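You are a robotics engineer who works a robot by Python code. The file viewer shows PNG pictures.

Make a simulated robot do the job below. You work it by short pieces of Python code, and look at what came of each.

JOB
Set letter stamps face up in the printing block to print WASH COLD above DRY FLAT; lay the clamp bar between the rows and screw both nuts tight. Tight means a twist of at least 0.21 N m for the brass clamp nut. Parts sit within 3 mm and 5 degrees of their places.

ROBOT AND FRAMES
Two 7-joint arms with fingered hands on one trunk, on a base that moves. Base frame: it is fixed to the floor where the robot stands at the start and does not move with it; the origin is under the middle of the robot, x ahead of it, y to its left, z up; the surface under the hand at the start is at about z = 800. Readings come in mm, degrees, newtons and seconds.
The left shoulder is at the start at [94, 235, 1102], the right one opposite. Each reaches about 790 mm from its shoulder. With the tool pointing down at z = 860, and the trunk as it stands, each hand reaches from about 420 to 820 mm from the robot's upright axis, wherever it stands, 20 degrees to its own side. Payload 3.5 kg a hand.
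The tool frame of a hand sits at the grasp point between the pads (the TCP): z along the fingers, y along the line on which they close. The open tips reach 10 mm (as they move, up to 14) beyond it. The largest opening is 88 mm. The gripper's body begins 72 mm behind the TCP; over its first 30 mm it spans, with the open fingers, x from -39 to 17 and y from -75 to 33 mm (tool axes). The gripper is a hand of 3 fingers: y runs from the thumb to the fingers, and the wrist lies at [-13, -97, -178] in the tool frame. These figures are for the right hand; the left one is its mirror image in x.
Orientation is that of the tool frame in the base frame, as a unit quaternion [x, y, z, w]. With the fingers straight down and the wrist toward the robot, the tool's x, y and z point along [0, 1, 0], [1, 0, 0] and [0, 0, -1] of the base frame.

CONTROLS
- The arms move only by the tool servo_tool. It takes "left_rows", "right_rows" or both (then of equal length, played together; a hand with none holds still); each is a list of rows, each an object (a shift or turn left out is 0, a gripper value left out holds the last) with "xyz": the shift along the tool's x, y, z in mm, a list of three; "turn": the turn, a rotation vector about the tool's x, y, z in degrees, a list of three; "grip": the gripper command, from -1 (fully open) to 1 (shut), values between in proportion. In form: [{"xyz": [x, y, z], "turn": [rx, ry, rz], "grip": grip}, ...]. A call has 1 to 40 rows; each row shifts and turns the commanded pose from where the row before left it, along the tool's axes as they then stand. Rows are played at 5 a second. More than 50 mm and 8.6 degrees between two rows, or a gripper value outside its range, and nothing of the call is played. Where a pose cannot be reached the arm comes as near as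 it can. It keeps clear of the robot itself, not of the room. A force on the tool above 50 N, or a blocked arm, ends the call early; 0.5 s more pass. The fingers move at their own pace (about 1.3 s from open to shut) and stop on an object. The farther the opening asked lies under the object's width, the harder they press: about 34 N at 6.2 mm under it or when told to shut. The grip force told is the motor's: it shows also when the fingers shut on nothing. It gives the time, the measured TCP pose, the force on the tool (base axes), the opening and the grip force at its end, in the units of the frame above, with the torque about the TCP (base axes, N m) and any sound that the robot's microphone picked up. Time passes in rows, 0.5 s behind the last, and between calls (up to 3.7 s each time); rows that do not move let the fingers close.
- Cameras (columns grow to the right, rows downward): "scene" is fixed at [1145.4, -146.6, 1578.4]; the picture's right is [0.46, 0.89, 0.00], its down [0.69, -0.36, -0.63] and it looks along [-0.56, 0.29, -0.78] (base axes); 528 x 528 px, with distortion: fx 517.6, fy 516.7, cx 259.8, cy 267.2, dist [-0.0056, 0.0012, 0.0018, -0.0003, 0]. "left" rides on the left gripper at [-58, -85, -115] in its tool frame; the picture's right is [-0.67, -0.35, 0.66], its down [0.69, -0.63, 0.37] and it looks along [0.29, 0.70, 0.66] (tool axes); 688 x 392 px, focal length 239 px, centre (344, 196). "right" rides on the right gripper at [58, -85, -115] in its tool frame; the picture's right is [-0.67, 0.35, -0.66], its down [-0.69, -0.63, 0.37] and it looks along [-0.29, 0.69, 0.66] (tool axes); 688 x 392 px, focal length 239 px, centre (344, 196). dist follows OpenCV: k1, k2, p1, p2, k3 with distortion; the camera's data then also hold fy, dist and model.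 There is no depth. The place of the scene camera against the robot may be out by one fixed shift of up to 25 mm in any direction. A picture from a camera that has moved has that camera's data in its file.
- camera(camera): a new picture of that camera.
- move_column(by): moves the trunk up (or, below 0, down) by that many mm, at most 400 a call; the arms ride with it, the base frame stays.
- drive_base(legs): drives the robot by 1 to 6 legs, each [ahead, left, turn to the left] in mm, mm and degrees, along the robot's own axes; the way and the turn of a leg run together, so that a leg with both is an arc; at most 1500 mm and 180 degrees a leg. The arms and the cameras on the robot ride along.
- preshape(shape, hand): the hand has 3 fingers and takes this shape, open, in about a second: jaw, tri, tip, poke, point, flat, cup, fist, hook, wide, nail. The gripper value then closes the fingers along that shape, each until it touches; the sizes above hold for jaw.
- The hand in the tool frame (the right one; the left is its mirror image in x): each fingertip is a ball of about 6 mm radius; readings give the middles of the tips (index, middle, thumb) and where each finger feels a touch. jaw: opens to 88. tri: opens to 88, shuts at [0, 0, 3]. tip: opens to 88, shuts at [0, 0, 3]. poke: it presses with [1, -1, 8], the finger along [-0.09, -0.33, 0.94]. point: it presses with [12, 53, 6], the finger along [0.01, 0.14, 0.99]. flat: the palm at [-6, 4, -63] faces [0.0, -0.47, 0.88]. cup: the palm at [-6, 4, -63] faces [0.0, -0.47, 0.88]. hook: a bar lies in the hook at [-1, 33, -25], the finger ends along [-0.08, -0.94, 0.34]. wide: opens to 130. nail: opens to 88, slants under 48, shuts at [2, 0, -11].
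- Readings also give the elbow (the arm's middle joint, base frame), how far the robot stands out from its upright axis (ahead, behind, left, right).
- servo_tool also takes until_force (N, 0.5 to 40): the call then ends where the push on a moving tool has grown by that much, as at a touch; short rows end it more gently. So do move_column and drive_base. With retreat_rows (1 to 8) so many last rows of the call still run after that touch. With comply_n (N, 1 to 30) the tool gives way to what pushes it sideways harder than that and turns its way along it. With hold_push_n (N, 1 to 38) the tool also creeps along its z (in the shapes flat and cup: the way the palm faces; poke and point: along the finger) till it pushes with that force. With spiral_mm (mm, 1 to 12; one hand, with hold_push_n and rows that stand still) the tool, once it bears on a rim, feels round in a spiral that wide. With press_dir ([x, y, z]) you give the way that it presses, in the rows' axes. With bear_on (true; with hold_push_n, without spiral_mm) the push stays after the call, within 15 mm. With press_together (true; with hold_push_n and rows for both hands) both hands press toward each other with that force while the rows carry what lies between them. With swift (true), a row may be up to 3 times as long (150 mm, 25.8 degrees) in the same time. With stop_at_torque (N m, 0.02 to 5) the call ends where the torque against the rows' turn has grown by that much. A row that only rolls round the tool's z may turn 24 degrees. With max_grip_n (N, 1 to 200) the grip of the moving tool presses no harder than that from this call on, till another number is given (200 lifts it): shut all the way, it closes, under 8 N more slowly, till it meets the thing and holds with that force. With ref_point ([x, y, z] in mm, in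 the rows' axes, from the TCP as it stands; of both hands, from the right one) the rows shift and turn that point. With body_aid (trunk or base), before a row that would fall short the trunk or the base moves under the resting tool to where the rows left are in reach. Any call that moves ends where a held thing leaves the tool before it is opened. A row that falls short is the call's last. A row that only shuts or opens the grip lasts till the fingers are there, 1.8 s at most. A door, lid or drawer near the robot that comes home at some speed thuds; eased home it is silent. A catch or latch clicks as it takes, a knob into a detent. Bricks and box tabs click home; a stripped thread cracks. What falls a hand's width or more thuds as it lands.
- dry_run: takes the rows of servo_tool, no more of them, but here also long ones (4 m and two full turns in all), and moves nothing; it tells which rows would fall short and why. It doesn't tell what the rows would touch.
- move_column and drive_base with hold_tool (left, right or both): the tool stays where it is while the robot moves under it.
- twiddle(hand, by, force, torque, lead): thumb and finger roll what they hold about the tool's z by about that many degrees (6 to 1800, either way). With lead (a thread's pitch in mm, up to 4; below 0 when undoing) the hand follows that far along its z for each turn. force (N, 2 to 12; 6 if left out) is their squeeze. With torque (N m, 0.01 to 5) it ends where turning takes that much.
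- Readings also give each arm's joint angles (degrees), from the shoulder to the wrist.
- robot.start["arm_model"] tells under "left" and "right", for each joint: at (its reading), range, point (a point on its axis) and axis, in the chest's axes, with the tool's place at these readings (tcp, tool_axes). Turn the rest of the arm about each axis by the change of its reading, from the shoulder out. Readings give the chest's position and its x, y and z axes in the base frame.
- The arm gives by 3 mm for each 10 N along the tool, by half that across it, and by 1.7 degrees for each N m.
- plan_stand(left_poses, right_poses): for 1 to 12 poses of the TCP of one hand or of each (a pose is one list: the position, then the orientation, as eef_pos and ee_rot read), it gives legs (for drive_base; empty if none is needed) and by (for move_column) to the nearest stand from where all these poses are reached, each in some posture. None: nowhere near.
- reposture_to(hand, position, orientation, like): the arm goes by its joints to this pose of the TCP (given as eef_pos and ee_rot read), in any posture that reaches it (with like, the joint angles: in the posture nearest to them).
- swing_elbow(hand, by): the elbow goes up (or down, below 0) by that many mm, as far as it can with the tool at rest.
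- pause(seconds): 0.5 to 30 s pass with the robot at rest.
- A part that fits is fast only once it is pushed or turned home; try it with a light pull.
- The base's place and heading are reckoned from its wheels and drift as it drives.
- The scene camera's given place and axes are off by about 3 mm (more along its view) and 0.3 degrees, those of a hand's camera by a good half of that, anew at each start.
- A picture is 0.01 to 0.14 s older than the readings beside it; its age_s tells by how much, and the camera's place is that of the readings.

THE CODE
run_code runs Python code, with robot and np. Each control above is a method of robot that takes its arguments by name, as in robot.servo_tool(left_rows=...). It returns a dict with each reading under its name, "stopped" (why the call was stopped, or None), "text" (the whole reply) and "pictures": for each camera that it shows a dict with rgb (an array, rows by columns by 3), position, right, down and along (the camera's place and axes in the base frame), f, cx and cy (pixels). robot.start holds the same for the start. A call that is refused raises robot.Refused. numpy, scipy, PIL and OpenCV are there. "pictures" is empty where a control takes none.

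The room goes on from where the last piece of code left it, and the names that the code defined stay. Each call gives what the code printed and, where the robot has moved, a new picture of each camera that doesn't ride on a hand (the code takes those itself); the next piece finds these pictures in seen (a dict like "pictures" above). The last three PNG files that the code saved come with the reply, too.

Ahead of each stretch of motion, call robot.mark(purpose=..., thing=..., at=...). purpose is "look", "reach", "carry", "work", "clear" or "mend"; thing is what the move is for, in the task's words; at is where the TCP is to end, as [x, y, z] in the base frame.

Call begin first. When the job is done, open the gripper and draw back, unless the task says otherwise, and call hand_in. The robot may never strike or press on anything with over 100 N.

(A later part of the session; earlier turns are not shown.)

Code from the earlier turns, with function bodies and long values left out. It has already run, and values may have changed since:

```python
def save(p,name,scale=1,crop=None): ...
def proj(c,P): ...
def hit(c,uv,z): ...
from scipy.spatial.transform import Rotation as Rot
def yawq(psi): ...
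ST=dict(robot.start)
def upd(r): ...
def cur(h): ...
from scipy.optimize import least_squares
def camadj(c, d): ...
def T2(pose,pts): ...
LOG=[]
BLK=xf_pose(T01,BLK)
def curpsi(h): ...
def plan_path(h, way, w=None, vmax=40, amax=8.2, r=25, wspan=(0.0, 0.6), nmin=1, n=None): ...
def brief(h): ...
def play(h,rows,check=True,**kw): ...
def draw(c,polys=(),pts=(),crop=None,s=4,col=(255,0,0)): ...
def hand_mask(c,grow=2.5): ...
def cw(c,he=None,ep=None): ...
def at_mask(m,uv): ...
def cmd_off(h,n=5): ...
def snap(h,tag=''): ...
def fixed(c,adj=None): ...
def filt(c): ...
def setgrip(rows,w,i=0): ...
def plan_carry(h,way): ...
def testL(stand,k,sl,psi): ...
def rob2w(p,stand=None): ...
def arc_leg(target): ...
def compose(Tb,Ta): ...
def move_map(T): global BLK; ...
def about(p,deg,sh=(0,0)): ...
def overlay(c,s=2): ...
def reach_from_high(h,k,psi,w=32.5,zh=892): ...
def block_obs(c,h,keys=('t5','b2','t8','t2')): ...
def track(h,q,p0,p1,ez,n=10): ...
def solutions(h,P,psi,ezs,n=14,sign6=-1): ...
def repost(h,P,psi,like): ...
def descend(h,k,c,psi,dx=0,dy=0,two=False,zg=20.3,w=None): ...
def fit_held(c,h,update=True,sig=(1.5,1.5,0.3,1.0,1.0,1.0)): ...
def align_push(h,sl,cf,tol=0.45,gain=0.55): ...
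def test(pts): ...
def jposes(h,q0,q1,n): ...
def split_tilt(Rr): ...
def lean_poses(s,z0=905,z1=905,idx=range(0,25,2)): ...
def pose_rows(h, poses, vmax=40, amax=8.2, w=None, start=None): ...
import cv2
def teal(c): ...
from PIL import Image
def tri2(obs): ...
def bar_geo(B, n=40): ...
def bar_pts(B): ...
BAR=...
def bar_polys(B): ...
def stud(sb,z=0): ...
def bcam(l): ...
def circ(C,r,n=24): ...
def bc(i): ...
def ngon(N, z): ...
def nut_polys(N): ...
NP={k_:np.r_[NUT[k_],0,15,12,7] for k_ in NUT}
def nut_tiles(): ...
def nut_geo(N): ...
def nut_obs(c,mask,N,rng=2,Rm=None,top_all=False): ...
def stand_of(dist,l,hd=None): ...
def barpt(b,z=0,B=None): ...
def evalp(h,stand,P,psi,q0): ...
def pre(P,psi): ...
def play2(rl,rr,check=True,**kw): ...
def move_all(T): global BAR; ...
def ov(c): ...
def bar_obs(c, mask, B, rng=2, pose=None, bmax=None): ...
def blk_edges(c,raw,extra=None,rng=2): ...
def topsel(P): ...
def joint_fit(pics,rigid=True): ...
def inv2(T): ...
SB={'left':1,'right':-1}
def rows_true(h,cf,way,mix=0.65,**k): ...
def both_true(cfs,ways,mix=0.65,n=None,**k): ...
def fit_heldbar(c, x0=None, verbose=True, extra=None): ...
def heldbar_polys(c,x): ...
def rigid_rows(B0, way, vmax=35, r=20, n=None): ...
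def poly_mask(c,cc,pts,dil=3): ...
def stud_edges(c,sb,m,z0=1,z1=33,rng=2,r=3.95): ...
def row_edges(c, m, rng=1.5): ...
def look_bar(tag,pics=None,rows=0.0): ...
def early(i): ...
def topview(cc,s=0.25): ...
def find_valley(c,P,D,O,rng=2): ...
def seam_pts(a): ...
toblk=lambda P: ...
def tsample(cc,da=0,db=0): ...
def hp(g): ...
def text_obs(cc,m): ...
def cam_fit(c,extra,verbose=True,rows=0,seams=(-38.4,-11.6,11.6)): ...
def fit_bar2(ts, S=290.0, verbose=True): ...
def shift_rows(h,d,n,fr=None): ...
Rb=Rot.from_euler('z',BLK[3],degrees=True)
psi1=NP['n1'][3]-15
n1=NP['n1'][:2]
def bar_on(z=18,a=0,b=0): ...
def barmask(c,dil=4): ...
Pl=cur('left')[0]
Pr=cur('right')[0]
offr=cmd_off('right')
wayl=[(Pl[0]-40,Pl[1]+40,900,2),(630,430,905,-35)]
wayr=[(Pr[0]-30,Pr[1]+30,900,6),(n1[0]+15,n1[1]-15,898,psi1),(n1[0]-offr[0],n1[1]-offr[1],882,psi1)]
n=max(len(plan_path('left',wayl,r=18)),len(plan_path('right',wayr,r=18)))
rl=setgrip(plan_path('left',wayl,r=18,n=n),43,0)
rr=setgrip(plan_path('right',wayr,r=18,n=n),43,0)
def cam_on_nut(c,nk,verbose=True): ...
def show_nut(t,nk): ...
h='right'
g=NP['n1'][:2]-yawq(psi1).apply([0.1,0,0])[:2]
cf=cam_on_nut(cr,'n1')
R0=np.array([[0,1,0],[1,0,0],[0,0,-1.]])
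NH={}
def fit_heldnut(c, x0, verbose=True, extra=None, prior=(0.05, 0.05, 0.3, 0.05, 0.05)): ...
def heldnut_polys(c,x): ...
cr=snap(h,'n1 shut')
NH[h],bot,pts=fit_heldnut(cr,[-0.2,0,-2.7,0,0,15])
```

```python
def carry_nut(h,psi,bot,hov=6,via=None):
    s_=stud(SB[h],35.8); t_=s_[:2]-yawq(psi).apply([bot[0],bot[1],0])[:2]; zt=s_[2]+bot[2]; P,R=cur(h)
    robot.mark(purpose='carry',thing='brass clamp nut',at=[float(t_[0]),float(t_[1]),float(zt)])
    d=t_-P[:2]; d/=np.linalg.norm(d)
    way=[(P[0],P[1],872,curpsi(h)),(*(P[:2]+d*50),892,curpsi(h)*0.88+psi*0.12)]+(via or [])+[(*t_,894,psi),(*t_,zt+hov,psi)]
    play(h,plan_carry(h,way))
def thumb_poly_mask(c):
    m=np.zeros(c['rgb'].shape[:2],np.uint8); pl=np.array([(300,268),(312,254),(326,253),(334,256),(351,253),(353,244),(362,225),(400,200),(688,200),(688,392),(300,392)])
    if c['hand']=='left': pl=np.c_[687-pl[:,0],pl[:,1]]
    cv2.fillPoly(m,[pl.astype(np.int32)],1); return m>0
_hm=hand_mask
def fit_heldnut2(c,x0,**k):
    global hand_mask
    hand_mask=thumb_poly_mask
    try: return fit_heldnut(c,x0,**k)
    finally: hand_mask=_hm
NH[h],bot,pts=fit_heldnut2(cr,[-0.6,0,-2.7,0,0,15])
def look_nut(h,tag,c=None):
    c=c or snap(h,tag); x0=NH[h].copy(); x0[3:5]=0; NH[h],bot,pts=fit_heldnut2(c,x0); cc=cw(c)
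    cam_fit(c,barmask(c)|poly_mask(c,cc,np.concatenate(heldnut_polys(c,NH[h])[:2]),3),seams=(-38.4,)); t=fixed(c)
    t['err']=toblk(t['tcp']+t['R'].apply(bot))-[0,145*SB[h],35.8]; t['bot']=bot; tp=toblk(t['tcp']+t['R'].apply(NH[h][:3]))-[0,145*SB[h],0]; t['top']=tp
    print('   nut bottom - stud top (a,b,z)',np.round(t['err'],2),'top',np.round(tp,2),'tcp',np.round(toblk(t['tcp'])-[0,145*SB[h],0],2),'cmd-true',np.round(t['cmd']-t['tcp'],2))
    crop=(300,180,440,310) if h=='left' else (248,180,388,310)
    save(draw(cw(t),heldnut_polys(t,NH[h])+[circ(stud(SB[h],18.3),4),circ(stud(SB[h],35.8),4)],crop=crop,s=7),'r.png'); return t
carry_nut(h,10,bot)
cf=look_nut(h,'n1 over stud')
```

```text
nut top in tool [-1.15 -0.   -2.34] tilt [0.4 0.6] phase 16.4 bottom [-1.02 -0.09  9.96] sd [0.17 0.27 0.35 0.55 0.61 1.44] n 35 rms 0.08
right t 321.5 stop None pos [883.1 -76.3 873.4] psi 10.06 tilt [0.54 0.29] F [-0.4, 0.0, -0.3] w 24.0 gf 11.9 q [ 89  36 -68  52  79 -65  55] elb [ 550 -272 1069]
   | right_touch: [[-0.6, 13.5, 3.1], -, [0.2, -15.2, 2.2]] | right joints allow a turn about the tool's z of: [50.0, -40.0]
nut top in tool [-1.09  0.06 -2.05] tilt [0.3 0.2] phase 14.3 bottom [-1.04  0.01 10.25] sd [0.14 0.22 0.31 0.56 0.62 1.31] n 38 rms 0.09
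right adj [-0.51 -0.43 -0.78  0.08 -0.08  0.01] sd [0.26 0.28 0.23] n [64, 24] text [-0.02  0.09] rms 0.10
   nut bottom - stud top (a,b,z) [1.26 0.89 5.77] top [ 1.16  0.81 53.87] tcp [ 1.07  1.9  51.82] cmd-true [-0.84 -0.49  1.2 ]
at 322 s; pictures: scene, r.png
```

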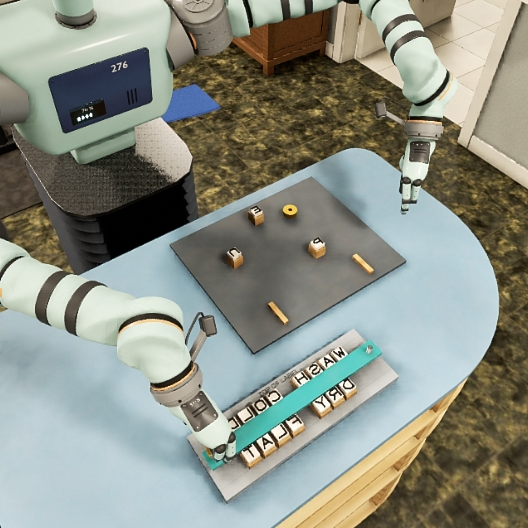

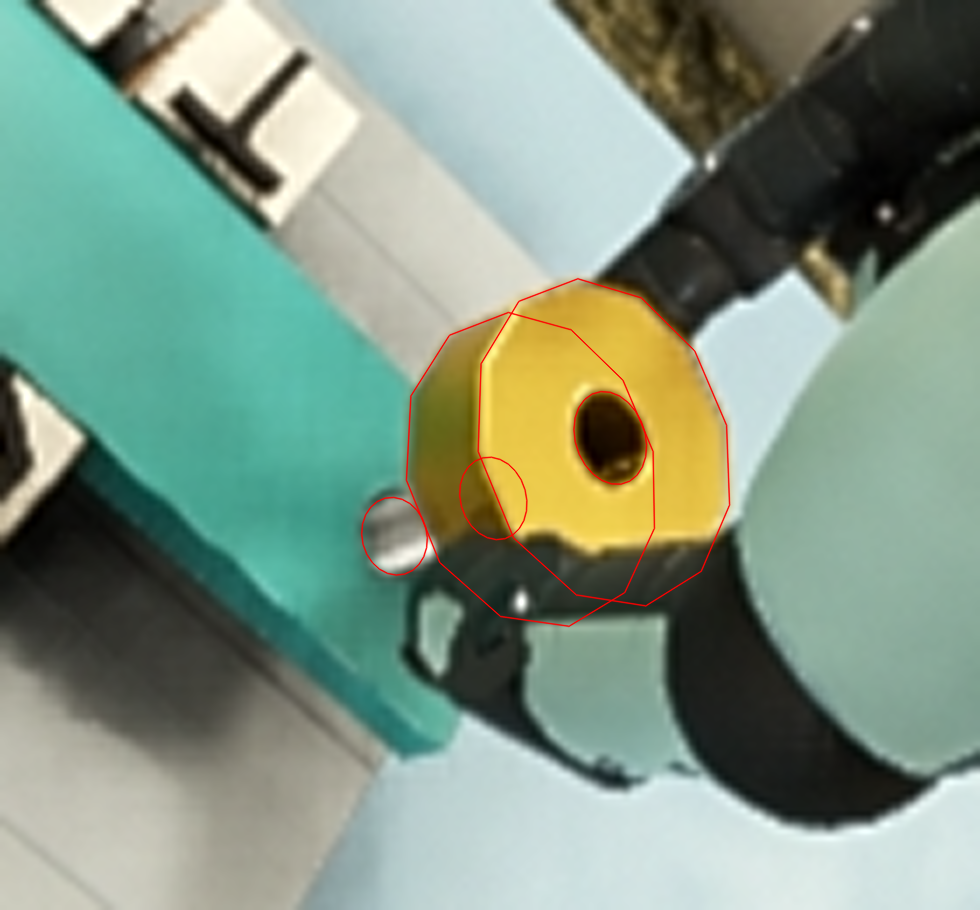

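```python
ZN={'right':-2.8}
def look_nut(h,tag,c=None,zprior=True):
    c=c or snap(h,tag); x0=NH[h].copy(); x0[3:5]=0
    if zprior: x0[2]=ZN[h]
    NH[h],bot,pts=fit_heldnut2(c,x0,prior=(0.05,0.05,1.2 if zprior else 0.1,0.05,0.05)); cc=cw(c)
    cam_fit(c,barmask(c)|poly_mask(c,cc,np.concatenate(heldnut_polys(c,NH[h])[:2]),3),seams=(-38.4,)); t=fixed(c)
    t['err']=toblk(t['tcp']+t['R'].apply(bot))-[0,145*SB[h],35.8]; t['bot']=bot; tp=toblk(t['tcp']+t['R'].apply(NH[h][:3]))-[0,145*SB[h],0]; t['top']=tp
    print('   nut bottom - stud top (a,b,z)',np.round(t['err'],2),'top',np.round(tp,2),'tcp',np.round(toblk(t['tcp'])-[0,145*SB[h],0],2),'cmd-true',np.round(t['cmd']-t['tcp'],2))
    crop=(300,180,440,310) if h=='left' else (248,180,388,310)
    save(draw(cw(t),heldnut_polys(t,NH[h])+[circ(stud(SB[h],18.3),4),circ(stud(SB[h],35.8),4)],crop=crop,s=7),'r.png'); return t
cf=look_nut(h,'',LOG[-1])
d=-Rb.apply(cf['err']-[0,0,1.3])-0.6*(cf['cmd']-cf['tcp'])*[1,1,0.6]; print(d)
play(h,shift_rows(h,d,2),check=False)
cf=look_nut(h,'n1 at stud')
```

```text
nut top in tool [-0.81 -0.42 -2.74] tilt [0.9 0.4] phase 13.5 bottom [-0.72 -0.61  9.56] sd [0.07 0.1  0.11 0.51 0.61 1.41] n 38 rms 0.12
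right adj [-0.51 -0.43 -0.78  0.08 -0.08  0.01] sd [0.26 0.28 0.23] n [64, 24] text [-0.02  0.09] rms 0.10
   nut bottom - stud top (a,b,z) [0.61 1.17 6.45] top [ 0.65  1.06 54.55] tcp [ 1.07  1.9  51.82] cmd-true [-0.84 -0.49  1.2 ]
[ 0.04026018 -0.94970915 -5.57713603]
right t 322.9 stop None pos [880.9 -76.4 868.4] psi 10.07 tilt [0.56 0.13] F [0.0, -1.2, -0.1] w 23.6 gf 12.1 q [ 88  36 -68  52  79 -65  56] elb [ 546 -275 1066]
   | right_touch: [[-0.8, 15.3, 3.0], -, [-0.3, -14.8, 1.6]] | right joints allow a turn about the tool's z of: [50.0, -40.0]
nut top in tool [-1.27 -0.29 -2.77] tilt [ 0.6 -0.5] phase 17.5 bottom [-1.39 -0.42  9.53] sd [0.07 0.09 0.1  0.52 0.66 1.37] n 37 rms 0.10
right adj [-0.76 -0.25 -0.72  0.07 -0.1   0.08] sd [0.26 0.32 0.2 ] n [61, 24] text [-0.01  0.08] rms 0.11
   nut bottom - stud top (a,b,z) [-0.61  0.08  2.1 ] top [-0.62  0.18 50.19] tcp [-0.36  1.47 47.43] cmd-true [ 0.84 -0.77 -0.21]
at 323 s; pictures: scene, r.png
```

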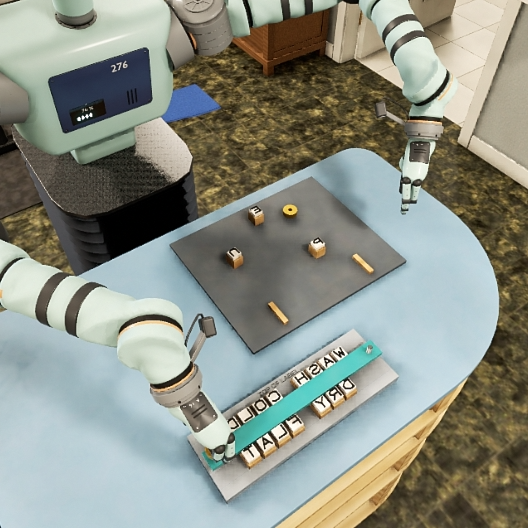

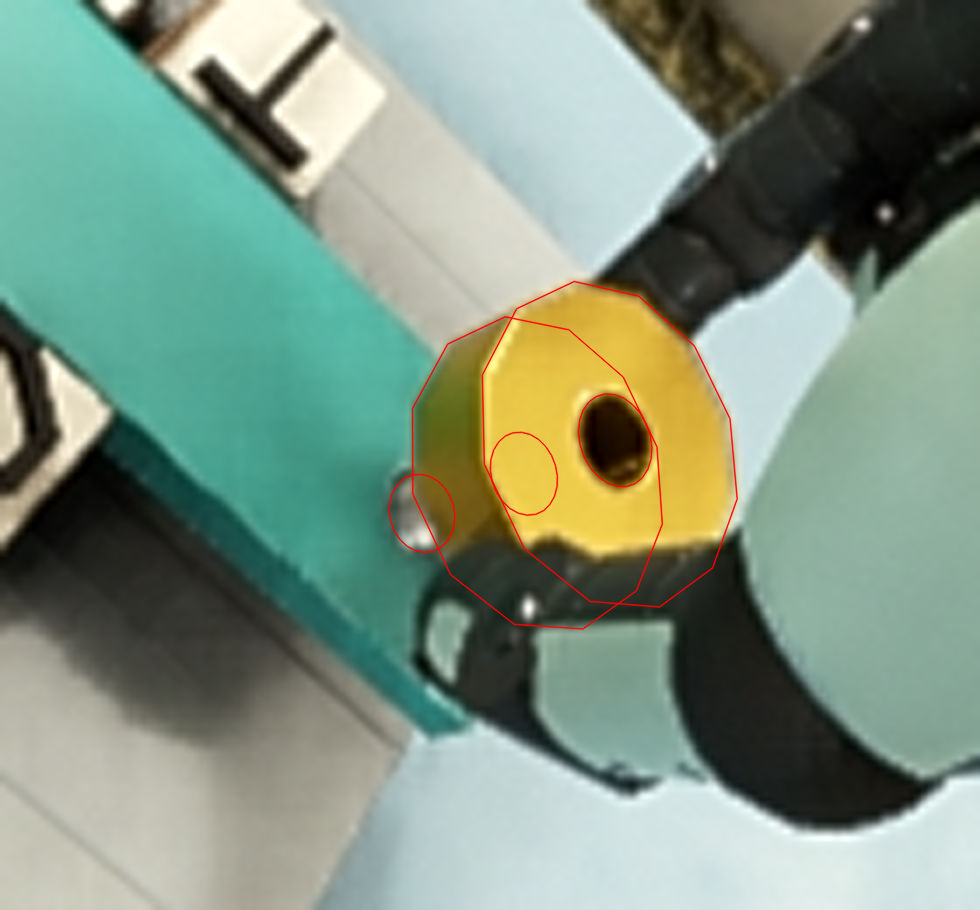

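```python
play(h,shift_rows(h,Rb.apply([0.1,0.2,0]),1)+[{}]*6,check=False,hold_push_n=2.5)
cf=look_nut(h,'n1 on stud'); print(ST['right_torque'])
```

```text
right t 324.7 stop None pos [881.8 -76.1 861.1] psi 10.14 tilt [0.48 0.04] F [0.2, -0.6, -0.4] w 24.2 gf 11.8 q [ 88  36 -68  52  78 -64  55] elb [ 548 -268 1062]
   | left_mean force: [0.13, -0.04, -0.05] | right_mean force: [0.34, 0.13, -0.41] | right_touch: [[1.1, 13.6, 3.2], -, [-0.4, -15.6, 1.8]] | right joints allow a turn about the tool's z of: [50.0, -40.0]
nut top in tool [-0.26 -0.6  -2.8 ] tilt [ 0.7 -1.7] phase 15.3 bottom [-0.63 -0.75  9.5 ] sd [0.07 0.09 0.1  0.49 0.63 1.46] n 38 rms 0.15
right adj [-1.9   0.43 -0.85  0.02 -0.08  0.04] sd [0.26 0.18 0.2 ] n [48, 23] text [0.26 0.23] rms 0.12
   nut bottom - stud top (a,b,z) [-0.52  0.5  -4.91] top [-0.51  0.87 43.19] tcp [ 0.11  1.16 40.4 ] cmd-true [ 0.24 -0.34 -0.65]
[-0.01, 0.01, -0.02]
at 325 s; pictures: scene, r.png
```

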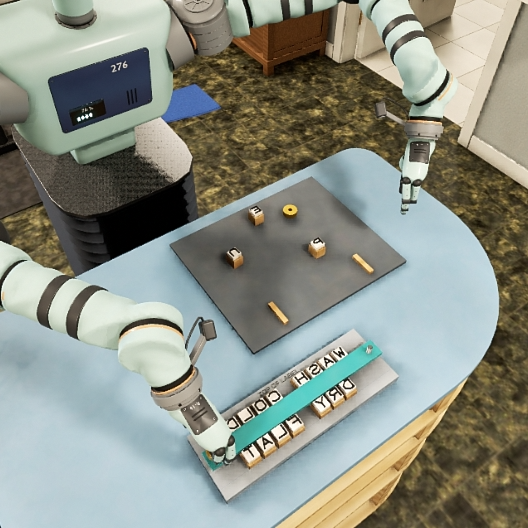

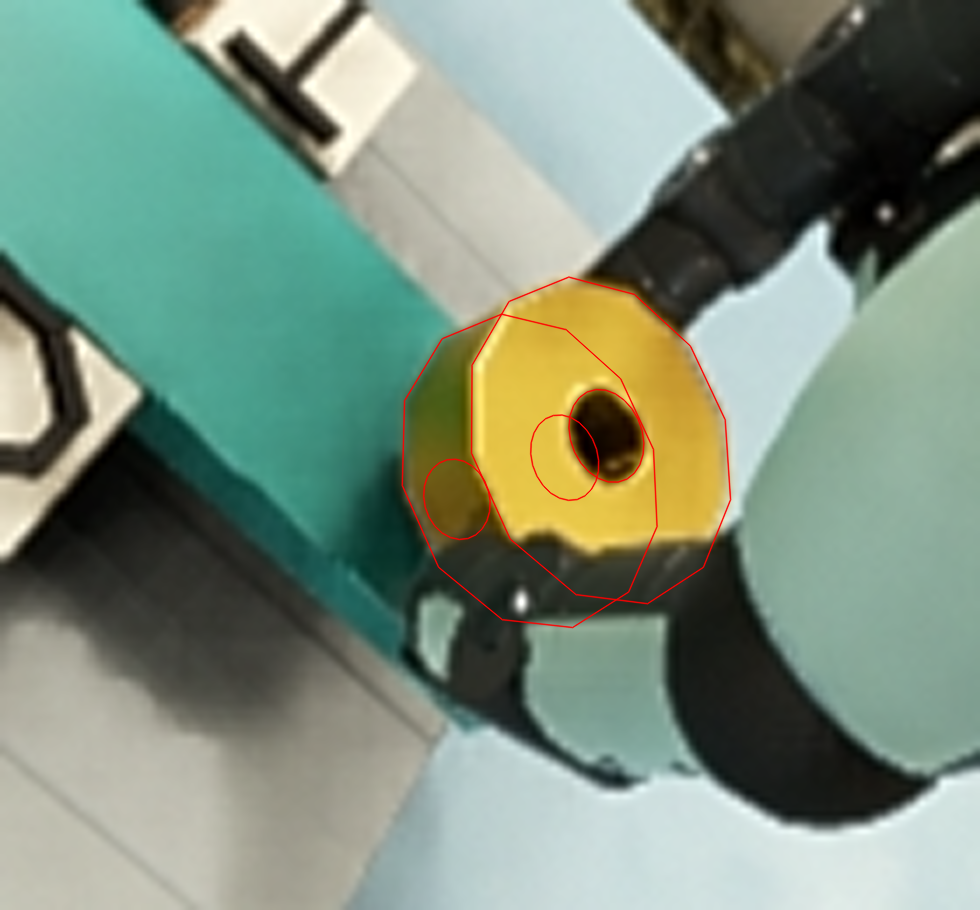

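```python
play(h,[{}]*7,check=False,hold_push_n=2.5)
cf=look_nut(h,'n1 on stud'); print(ST['right_torque'])
```

```text
right t 326.3 stop None pos [882.5 -77.6 858. ] psi 10.07 tilt [0.56 0.13] F [0.2, -1.1, 2.0] w 24.9 gf 11.5 q [ 88  36 -68  51  78 -64  55] elb [ 548 -268 1059]
   | left_mean force: [0.01, -0.07, -0.06] | right_mean force: [1.71, -1.45, 0.21] | right_touch: [[-0.5, 15.0, 2.8], -, [0.1, -14.9, 2.2]] | right joints allow a turn about the tool's z of: [40.0, -40.0]
nut top in tool [-1.04 -0.13 -2.78] tilt [-0.6 -0.8] phase 18.1 bottom [-1.22 -0.    9.52] sd [0.07 0.09 0.1  0.51 0.64 1.46] n 38 rms 0.11
right adj [-0.18  0.21 -0.09  0.02 -0.02  0.01] sd [0.12 0.15 0.12] n [42, 23] text [-0.01  0.05] rms 0.07
   nut bottom - stud top (a,b,z) [ 0.23 -0.41 -8.78] top [-0.03 -0.26 39.31] tcp [ 0.07  0.79 36.54] cmd-true [-0.06  0.44 -1.65]
[0.01, 0.02, -0.02]
at 326 s; pictures: scene, r.png
```

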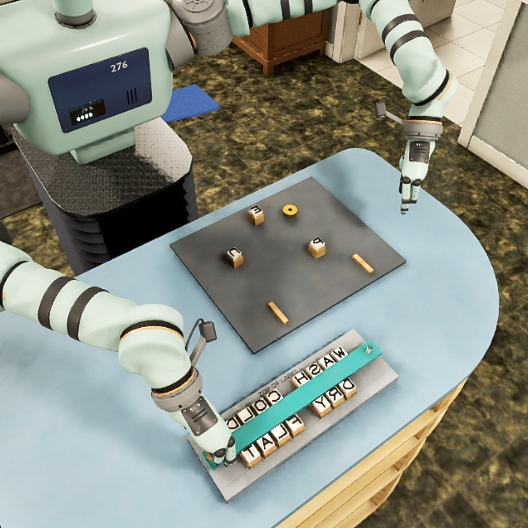

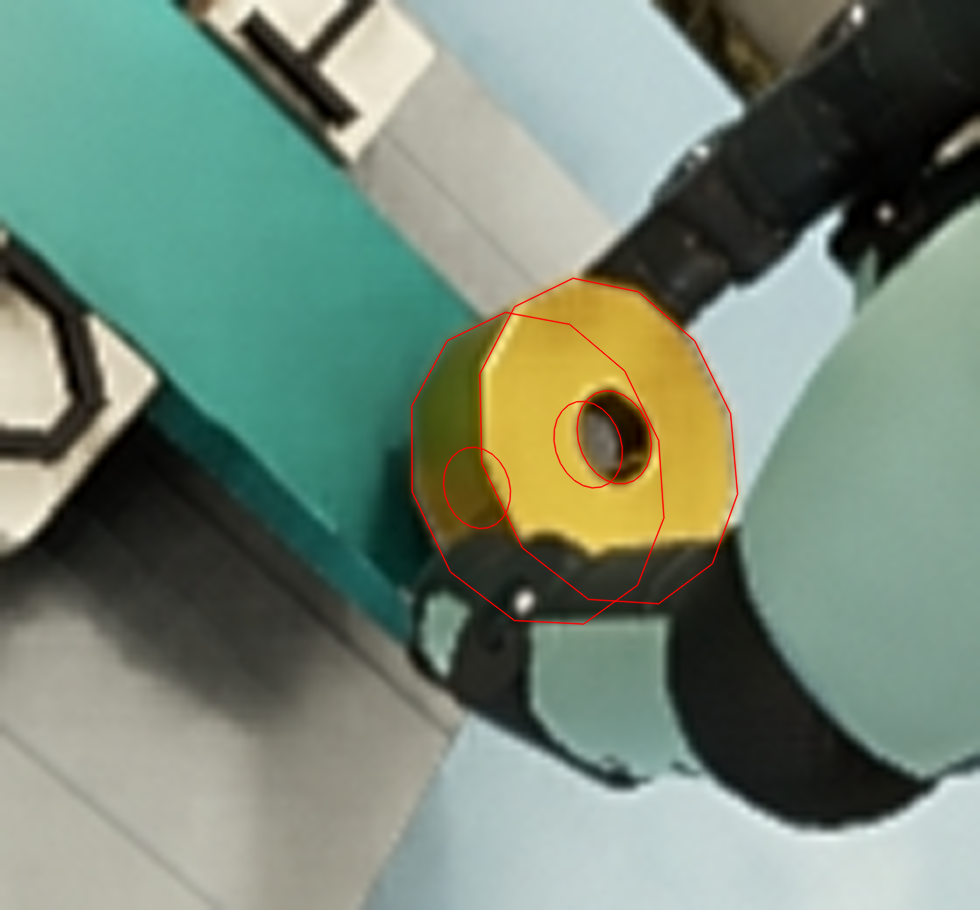

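```python
robot.mark(purpose='work',thing='brass clamp nut',at=[float(v) for v in stud(-1,28)])
def tw(h,**k):
    r=upd(robot.twiddle(hand=h,**k)); brief(h)
    print('   |',' | '.join([l for l in r['text'].split('\n') if l.split(':')[0] not in robot.start and l.strip()])); print('   torque',ST[h+'_torque'],'tips',ST[h+'_fingertips']); return r
def nut_on_stud(h,tag,z0,c=None):
    # the nut is centred on its stud: fit its height and phase only
    c=c or snap(h,tag); sb=SB[h]; cc=cw(c); N=np.r_[stud(sb,z0),0,14.96,10.9,8.48]
    cam_fit(c,barmask(c)|poly_mask(c,cc,np.r_[circ(stud(sb,z0+2),16),circ(stud(sb,z0-14),16)],3),seams=(-38.4,)); t=fixed(c); cc=cw(t); m=thumb_poly_mask(c); best=None
    if z0<35.8: m=m|poly_mask(c,cc,np.r_[circ(stud(sb,z0),3.5),circ(stud(sb,35.8),4)],1)
    for ph in (0,10,20):
        x=np.array([0,0,z0,ph],float)
        mk=lambda x: np.r_[T2(BLK,[x[0],145*sb+x[1],x[2]]),x[3],14.96,10.9,8.48]
        for it in range(4):
            tg,n,ok=nut_obs(cc,m,mk(x),4 if it==0 else 2 if it==1 else 1.5)
            f=lambda x: np.r_[0.5*np.sum((proj(cc,nut_geo(mk(x))[0]+mk(x)[:3])-tg)*n,1)[ok],np.tile(x[:2],6)*0.6]
            s=least_squares(f,x,loss='soft_l1',f_scale=0.2); x=s.x
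        sc=s.cost/len(s.fun)
        if best is None or sc<best[0]: best=(sc,x,ok.sum(),np.std(s.fun))
    x=best[1]; t['nut']=x; q=t['R'].inv().apply(mk(x)[:3]-t['tcp'])
    print('   nut top (a,b,z)',np.round(x[:3],2),'phase %.1f'%(x[3]%30),'n',best[2],'rms %.2f'%best[3],'in tool',np.round(q,2),'tcp',np.round(toblk(t['tcp'])-[0,145*sb,0],2),'cmd-true',np.round(t['cmd']-t['tcp'],2))
    crop=(300,170,450,310) if h=='left' else (238,170,388,310)
    save(draw(cc,nut_polys(mk(x))+[circ(stud(sb,35.8),4)]+[pl[(pl-cc['position'])@cc['along']>25] for pl in bar_polys(bar_on(18.3))[:1]],crop=crop,s=7),'r.png'); return t
cf=nut_on_stud(h,'',39.3,LOG[-1])
r=tw(h,by=360,lead=1.25,torque=0.1,force=6)
cf=nut_on_stud(h,'n1 turn 1',38)
```

```text
right adj [-0.18  0.21 -0.09  0.02 -0.02  0.01] sd [0.12 0.15 0.12] n [42, 23] text [-0.01  0.05] rms 0.07
   nut top (a,b,z) [-0.08 -0.13 39.58] phase 27.3 n 38 rms 0.11 in tool [-0.91 -0.17 -3.05] tcp [ 0.07  0.79 36.54] cmd-true [-0.06  0.44 -1.65]
right t 348.8 stop None pos [881.4 -76.6 854.9] psi 10.14 tilt [0.56 0.13] F [0.3, 1.1, 0.3] w 28.9 gf 0.2 q [ 87  36 -68  52  78 -63  55] elb [ 544 -269 1059]
   | fingers rolled: 362.0 | strokes: 11
   torque [-0.01, 0.02, 0.02] tips [[8.1, 19.9, 3.2], [-7.3, -1.4, -43.1], [-8.5, -21.1, 3.1]]
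right adj [-0.64  0.05 -0.36  0.05 -0.05  0.  ] sd [0.2  0.24 0.15] n [42, 23] text [-0.    0.05] rms 0.10
   nut top (a,b,z) [-0.04 -0.03 37.84] phase 6.5 n 37 rms 0.12 in tool [-1.43  0.47 -3.86] tcp [-0.53  1.38 33.97] cmd-true [ 0.51 -0.05 -0.33]
at 349 s; pictures: scene, r.png
```

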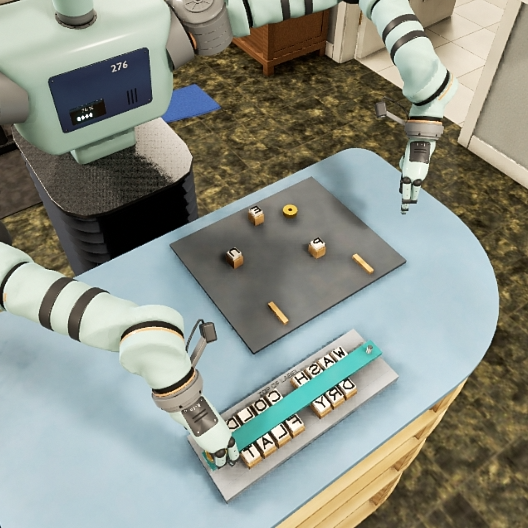

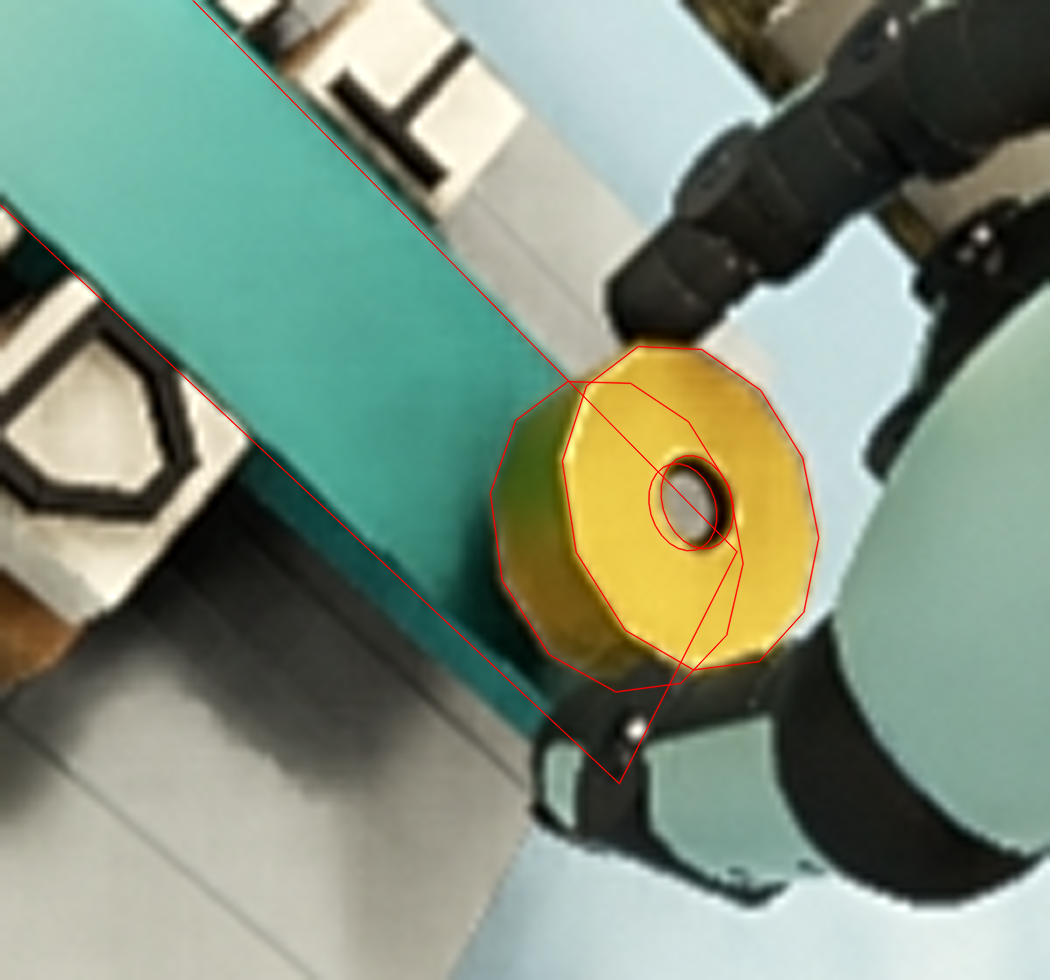

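```python
r=tw(h,by=970,lead=1.35,torque=0.1,force=6)
cf=nut_on_stud(h,'n1 turn 2',33.6)
```

```text
right t 406.2 stop None pos [881.8 -75.3 852. ] psi 10.14 tilt [0.56 0.13] F [-0.8, 1.0, 0.3] w 31.1 gf 0.1 q [ 87  36 -68  51  77 -63  55] elb [ 545 -270 1059]
   | left_mean force: [-0.13, 0.08, -0.05] | right_mean force: [-1.02, -0.47, 0.03] | fingers rolled: 967.0 | strokes: 28
   torque [0.01, 0.02, 0.03] tips [[6.1, 22.6, 2.7], [-7.1, -3.5, -42.8], [-5.2, -22.9, 3.2]]
right adj [-0.69  0.13 -1.2   0.01 -0.03  0.04] sd [0.13 0.14 0.12] n [39, 23] text [0.   0.06] rms 0.11
   nut top (a,b,z) [-0.05 -0.07 33.34] phase 27.8 n 20 rms 0.09 in tool [-1.81  0.55 -2.66] tcp [-0.66  1.71 30.68] cmd-true [ 1.22 -0.84 -0.63]
at 406 s; pictures: scene, r.png
```

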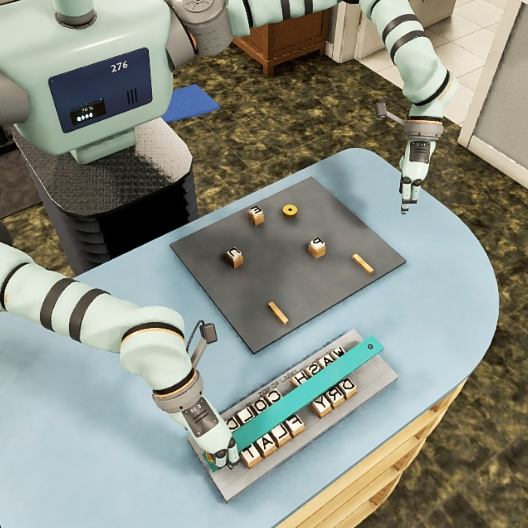

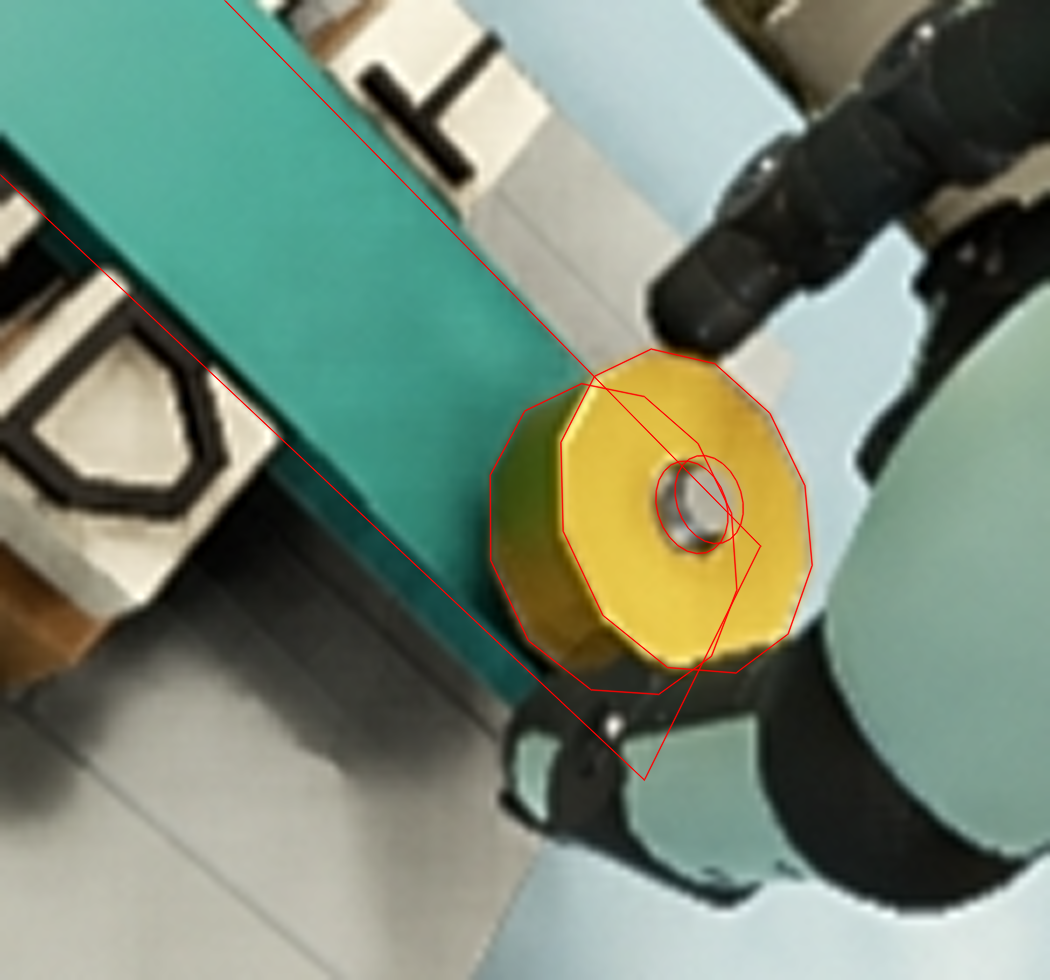

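```python
cl=snap('left','bar check'); sc=robot.camera(camera='scene')['pictures']['scene']
Image.fromarray(sc['rgb'][310:510,170:420]).resize((1250,1000),Image.BICUBIC).save('s.png')
Image.fromarray(np.vstack([cl['rgb'],cf['rgb']])).resize((1376,1568),Image.BICUBIC).save('m.png')
print(r['text'])
```

```text
clock: 406.2
left_eef_pos: [632.2, 427.5, 903.7]
left_ee_rot: [0.887, 0.462, 0.0, 0.001]
left_wrist_force: [-0.7, -0.8, 0.0]
left_mean force: [-0.13, 0.08, -0.05]
left_torque: [-0.04, 0.02, -0.01]
left_width: 43.0
left_gripper_force: 0.0
left_shape: tip
left_fingertips: [[0.7, 27.6, 2.5], [6.3, -2.9, -40.2], [0.1, -27.9, 2.5]]
left_joint angles: [89.5, 92.1, -90.3, 92.0, 138.4, -47.2, -26.1]
left_elbow: [276.2, 512.2, 1163.2]
right_eef_pos: [881.8, -75.3, 852.0]
right_ee_rot: [0.642, 0.767, 0.004, 0.003]
right_wrist_force: [-0.8, 1.0, 0.3]
right_mean force: [-1.02, -0.47, 0.03]
right_torque: [0.01, 0.02, 0.03]
right_width: 31.1
right_gripper_force: 0.1
right_shape: tip
right_fingertips: [[6.1, 22.6, 2.7], [-7.1, -3.5, -42.8], [-5.2, -22.9, 3.2]]
right_joint angles: [87.2, 35.5, -67.9, 51.4, 77.4, -63.1, 55.2]
right_elbow: [544.6, -269.6, 1058.6]
trunk travel left (down, up): [-176.0, 279.0]
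robot x, y, heading: [123.4, -17.1, 7.0]
stands out: [785.0, 252.0, 574.0, 368.0]
chest position: [162.0, -11.4, 1094.9]
chest axes: [[0.9707, 0.1191, -0.2089], [-0.122, 0.9925, -0.001], [0.2072, 0.0265, 0.9779]]
fingers rolled: 967.0
strokes: 28
at 406 s; pictures: scene, s.png, m.png
```

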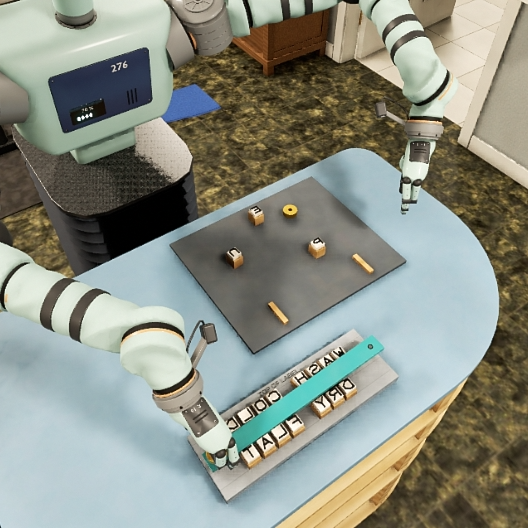

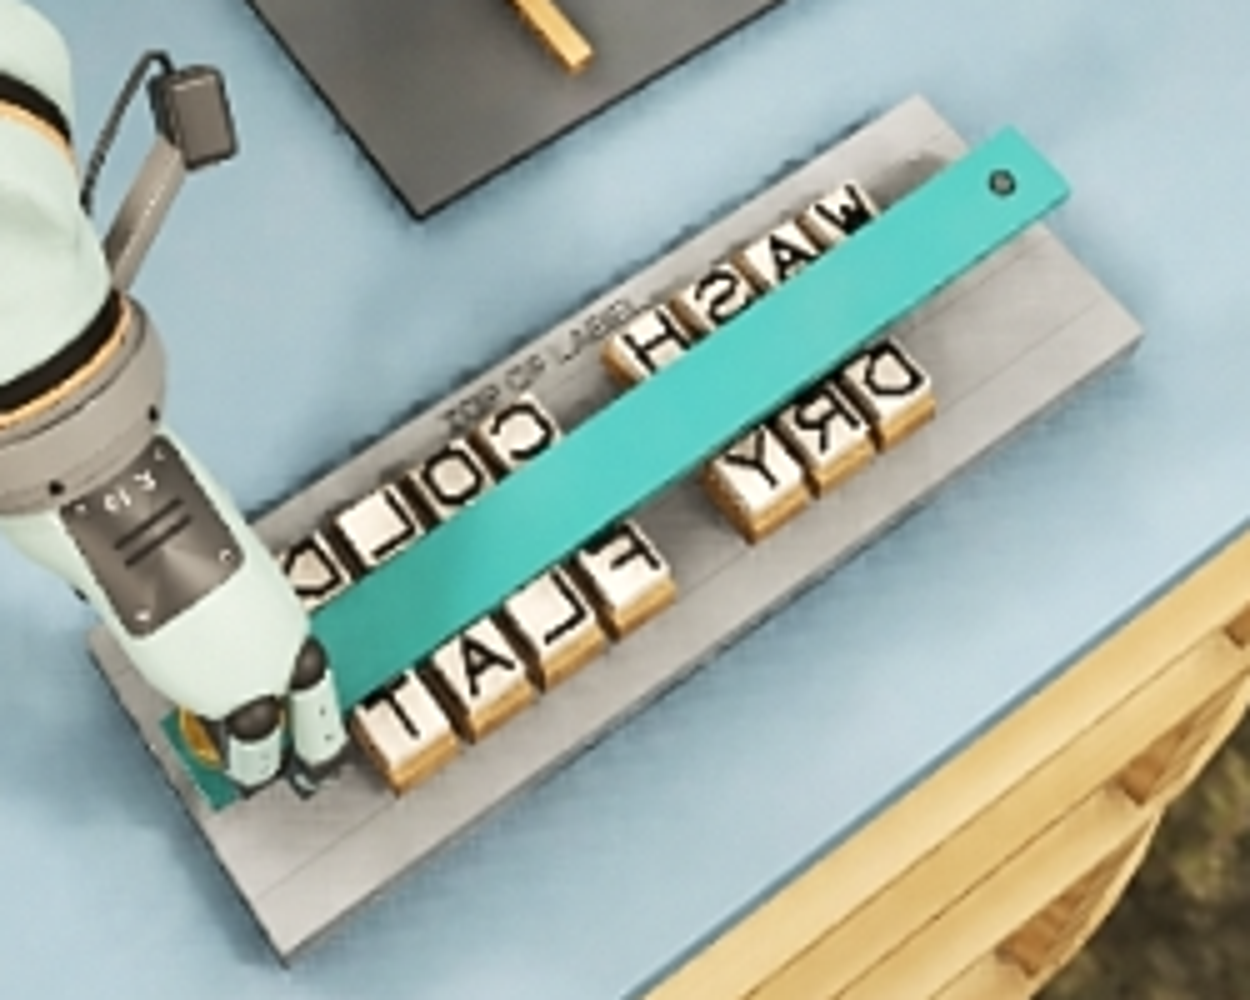

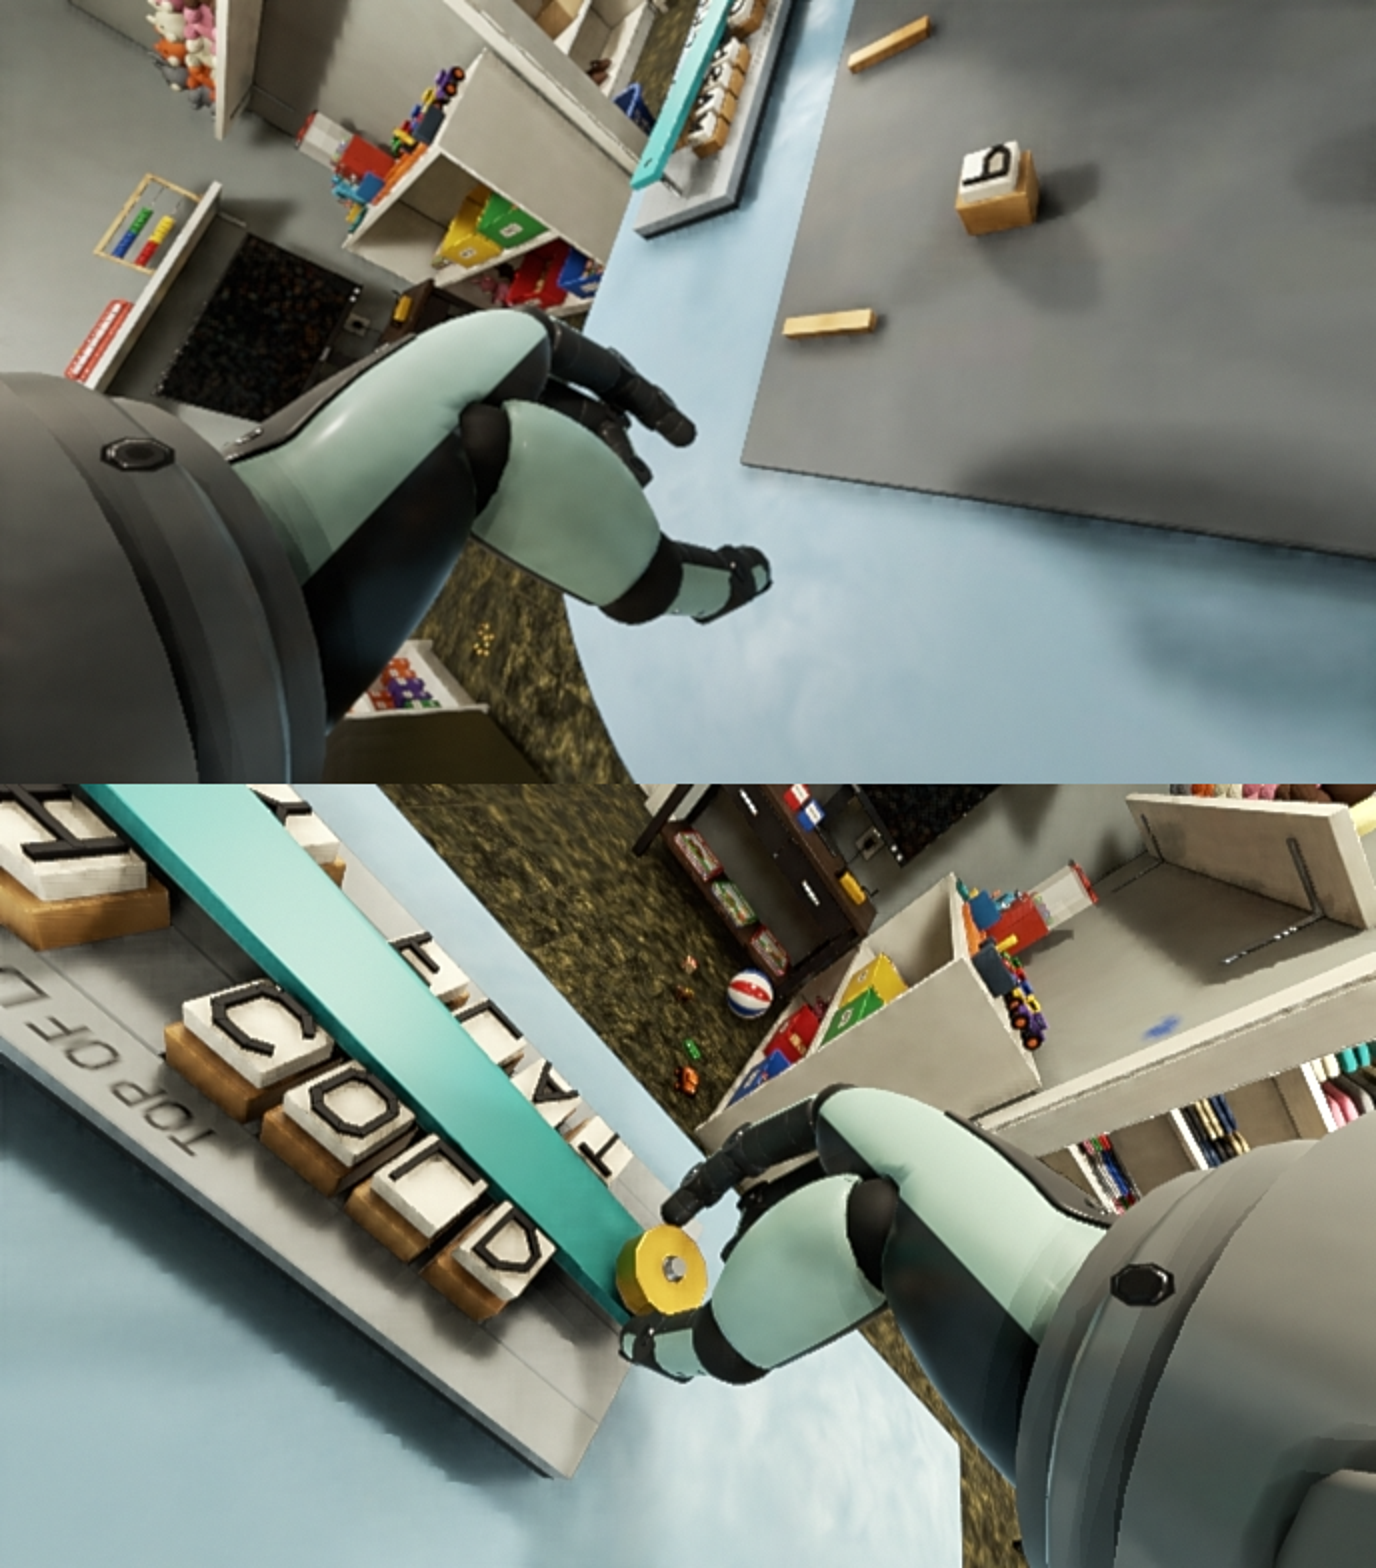

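```python
def fit_laid(ts,x0,masks=None,fix_roll=0.3,verbose=True,W=28.8,rg0=5):
    # x: a_right,a_left,z_right,z_left,b,roll
    Rb=Rot.from_euler('z',BLK[3],degrees=True); cs=[cw(t) for t in ts]; x=np.array(x0,float); B=np.r_[0,0,0,0,BAR[4],W,7.3,290,8.7]
    def pose(x):
        d=np.array([x[1]-x[0],290,x[3]-x[2]]); d/=np.linalg.norm(d); a=np.cross(d,[0,0,1]); a/=np.linalg.norm(a); Rm=np.c_[a,d,np.cross(a,d)]@Rot.from_euler('y',x[5],degrees=True).as_matrix()
        return BLK[:3]+Rb.apply([(x[0]+x[1])/2,x[4],(x[2]+x[3])/2]),Rb.as_matrix()@Rm
    g=bar_geo(B); Pl=np.r_[g[0],g[4]]
    for it in range(5):
        OB=[]
        for i,(c,t) in enumerate(zip(cs,ts)):
            m=(hand_mask(t) if masks is None else masks[i]); tg,n,ok=bar_obs(c,m,B,[rg0,3,2,1.5,1.5][it],pose=pose(x),bmax=lambda P:(np.abs(P[:,1])>=0)&((np.abs(P[:,0])>10)|(np.abs(P[:,1])>155)))
            # keep only true teal borders: teal inside, or teal on both sides
            tl=cv2.dilate(teal(t).astype(np.uint8),np.ones((3,3),np.uint8))>0; OB.append((tg,n,ok&at_mask(tl,tg-n*1.5)))
        def f(x):
            o,Rm=pose(x); Pw=Pl@Rm.T+o
            return np.concatenate([0.5*np.sum((proj(c,Pw)-ob[0])*ob[1],1)[ob[2]] for c,ob in zip(cs,OB)]+[[x[5]*fix_roll,x[0]*1.0,x[1]*1.0,x[4]*1.0]])
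        s=least_squares(f,x,loss='cauchy',f_scale=0.2); x=s.x
    o,Rm=pose(x)
    if verbose: print('a r/l',np.round(x[:2],2),'top z r/l',np.round(x[2:4],2),'b %.2f roll %.1f'%tuple(x[4:]),'n',[int(ob[2].sum()) for ob in OB],'mad %.2f'%np.median(np.abs(s.fun)))
    return x,[p@Rm.T+o for p in bar_polys(B)]
cam_fit(cl,poly_mask(cl,cw(cl),np.concatenate(bar_polys(bar_on(18))[:2]+bar_polys(bar_on(38))[:2]),3),seams=())
tl_=fixed(cl); nm=hand_mask(cf)|poly_mask(cf,cw(cf),np.r_[circ(stud(-1,34),16),circ(stud(-1,20),16)],3)
x,pl=fit_laid([cf,tl_],[0,0,17,36,0,0],[nm,hand_mask(cl)])
fr=lambda c,pl:[p[(p-c['position'])@c['along']>25] for p in pl]
a=draw(cw(cf),fr(cw(cf),pl)+nut_polys(np.r_[stud(-1,33.3),27.8,14.96,12.8,8.5]),crop=(200,140,380,300),s=6); b=draw(cw(tl_),fr(cw(tl_),pl),crop=(300,0,420,120),s=8)
Image.fromarray(np.hstack([a,b])).save('m.png')
for l in LOG[-9:]:
    if l['hand']=='right' and 'adj' in l and l['tag'].startswith(('n1 o','n1 a','n1 t')):
        t=fixed(l); mm=hand_mask(t)|poly_mask(t,cw(t),np.r_[circ(stud(-1,56),16),circ(stud(-1,20),16)],3); print(l['tag'],end=' '); fit_laid([t],[0,0,18.3,18.3 if l['tag']!='n1 turn 2' else 35,0,0],[mm])
for l in LOG:
    if l['tag']=='bar laid': print(l['hand'],end=' '); fit_laid([fixed(l)],[0,0,18.3,18.3,0,0])
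```

```text
left adj [-1.08 -0.83 -0.27  0.    0.   -0.01] sd [1.11 0.87 0.81] n [32] text None rms 0.04
a r/l [ 0.86 -0.03] top z r/l [17.05 37.57] b -0.11 roll 0.3 n [32, 66] mad 0.09
n1 open a r/l [ 0.01 -0.01] top z r/l [24.25 18.79] b 1.28 roll -0.9 n [45] mad 0.12
n1 over stud a r/l [-0.09 -0.02] top z r/l [19.42 18.8 ] b 0.00 roll -0.3 n [27] mad 0.10
n1 at stud a r/l [-0.07 -0.02] top z r/l [19.58 18.47] b 0.00 roll -0.2 n [29] mad 0.07
n1 on stud a r/l [-0.08 -0.02] top z r/l [19.55 19.05] b 0.00 roll 0.0 n [25] mad 0.08
n1 on stud a r/l [-0.09 -0.02] top z r/l [19.49 18.72] b 0.00 roll -0.3 n [28] mad 0.10
n1 turn 1 a r/l [-0.05 -0.02] top z r/l [19.49 18.52] b 0.00 roll 0.0 n [25] mad 0.10
n1 turn 2 a r/l [-0.04 -0.01] top z r/l [18.36 37.73] b 0.00 roll 1.6 n [33] mad 0.09
left a r/l [-0.05 -0.06] top z r/l [19.28 18.5 ] b -0.00 roll -1.4 n [40] mad 0.08
right a r/l [-0.03 -0.03] top z r/l [19.15 18.71] b 0.08 roll -0.1 n [38] mad 0.06
at 406 s; pictures: none, as the robot has not moved
```

```python
def zoom(c,crop,s=12,gam=0.55):
    x0,y0,x1,y1=crop; im=(255*(c['rgb'][y0:y1,x0:x1]/255.)**gam).astype(np.uint8); return cv2.resize(im,None,fx=s,fy=s,interpolation=cv2.INTER_CUBIC)
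t1=[l for l in LOG if l['tag']=='n1 turn 1'][0]
Image.fromarray(np.hstack([zoom(t1,(280,215,345,290)),zoom(cf,(280,215,345,290))])).save('m.png')
Image.fromarray(zoom(sc,(190,425,245,485),16,0.8)).save('s.png')
```

```text
at 406 s; pictures: m.png, s.png
```

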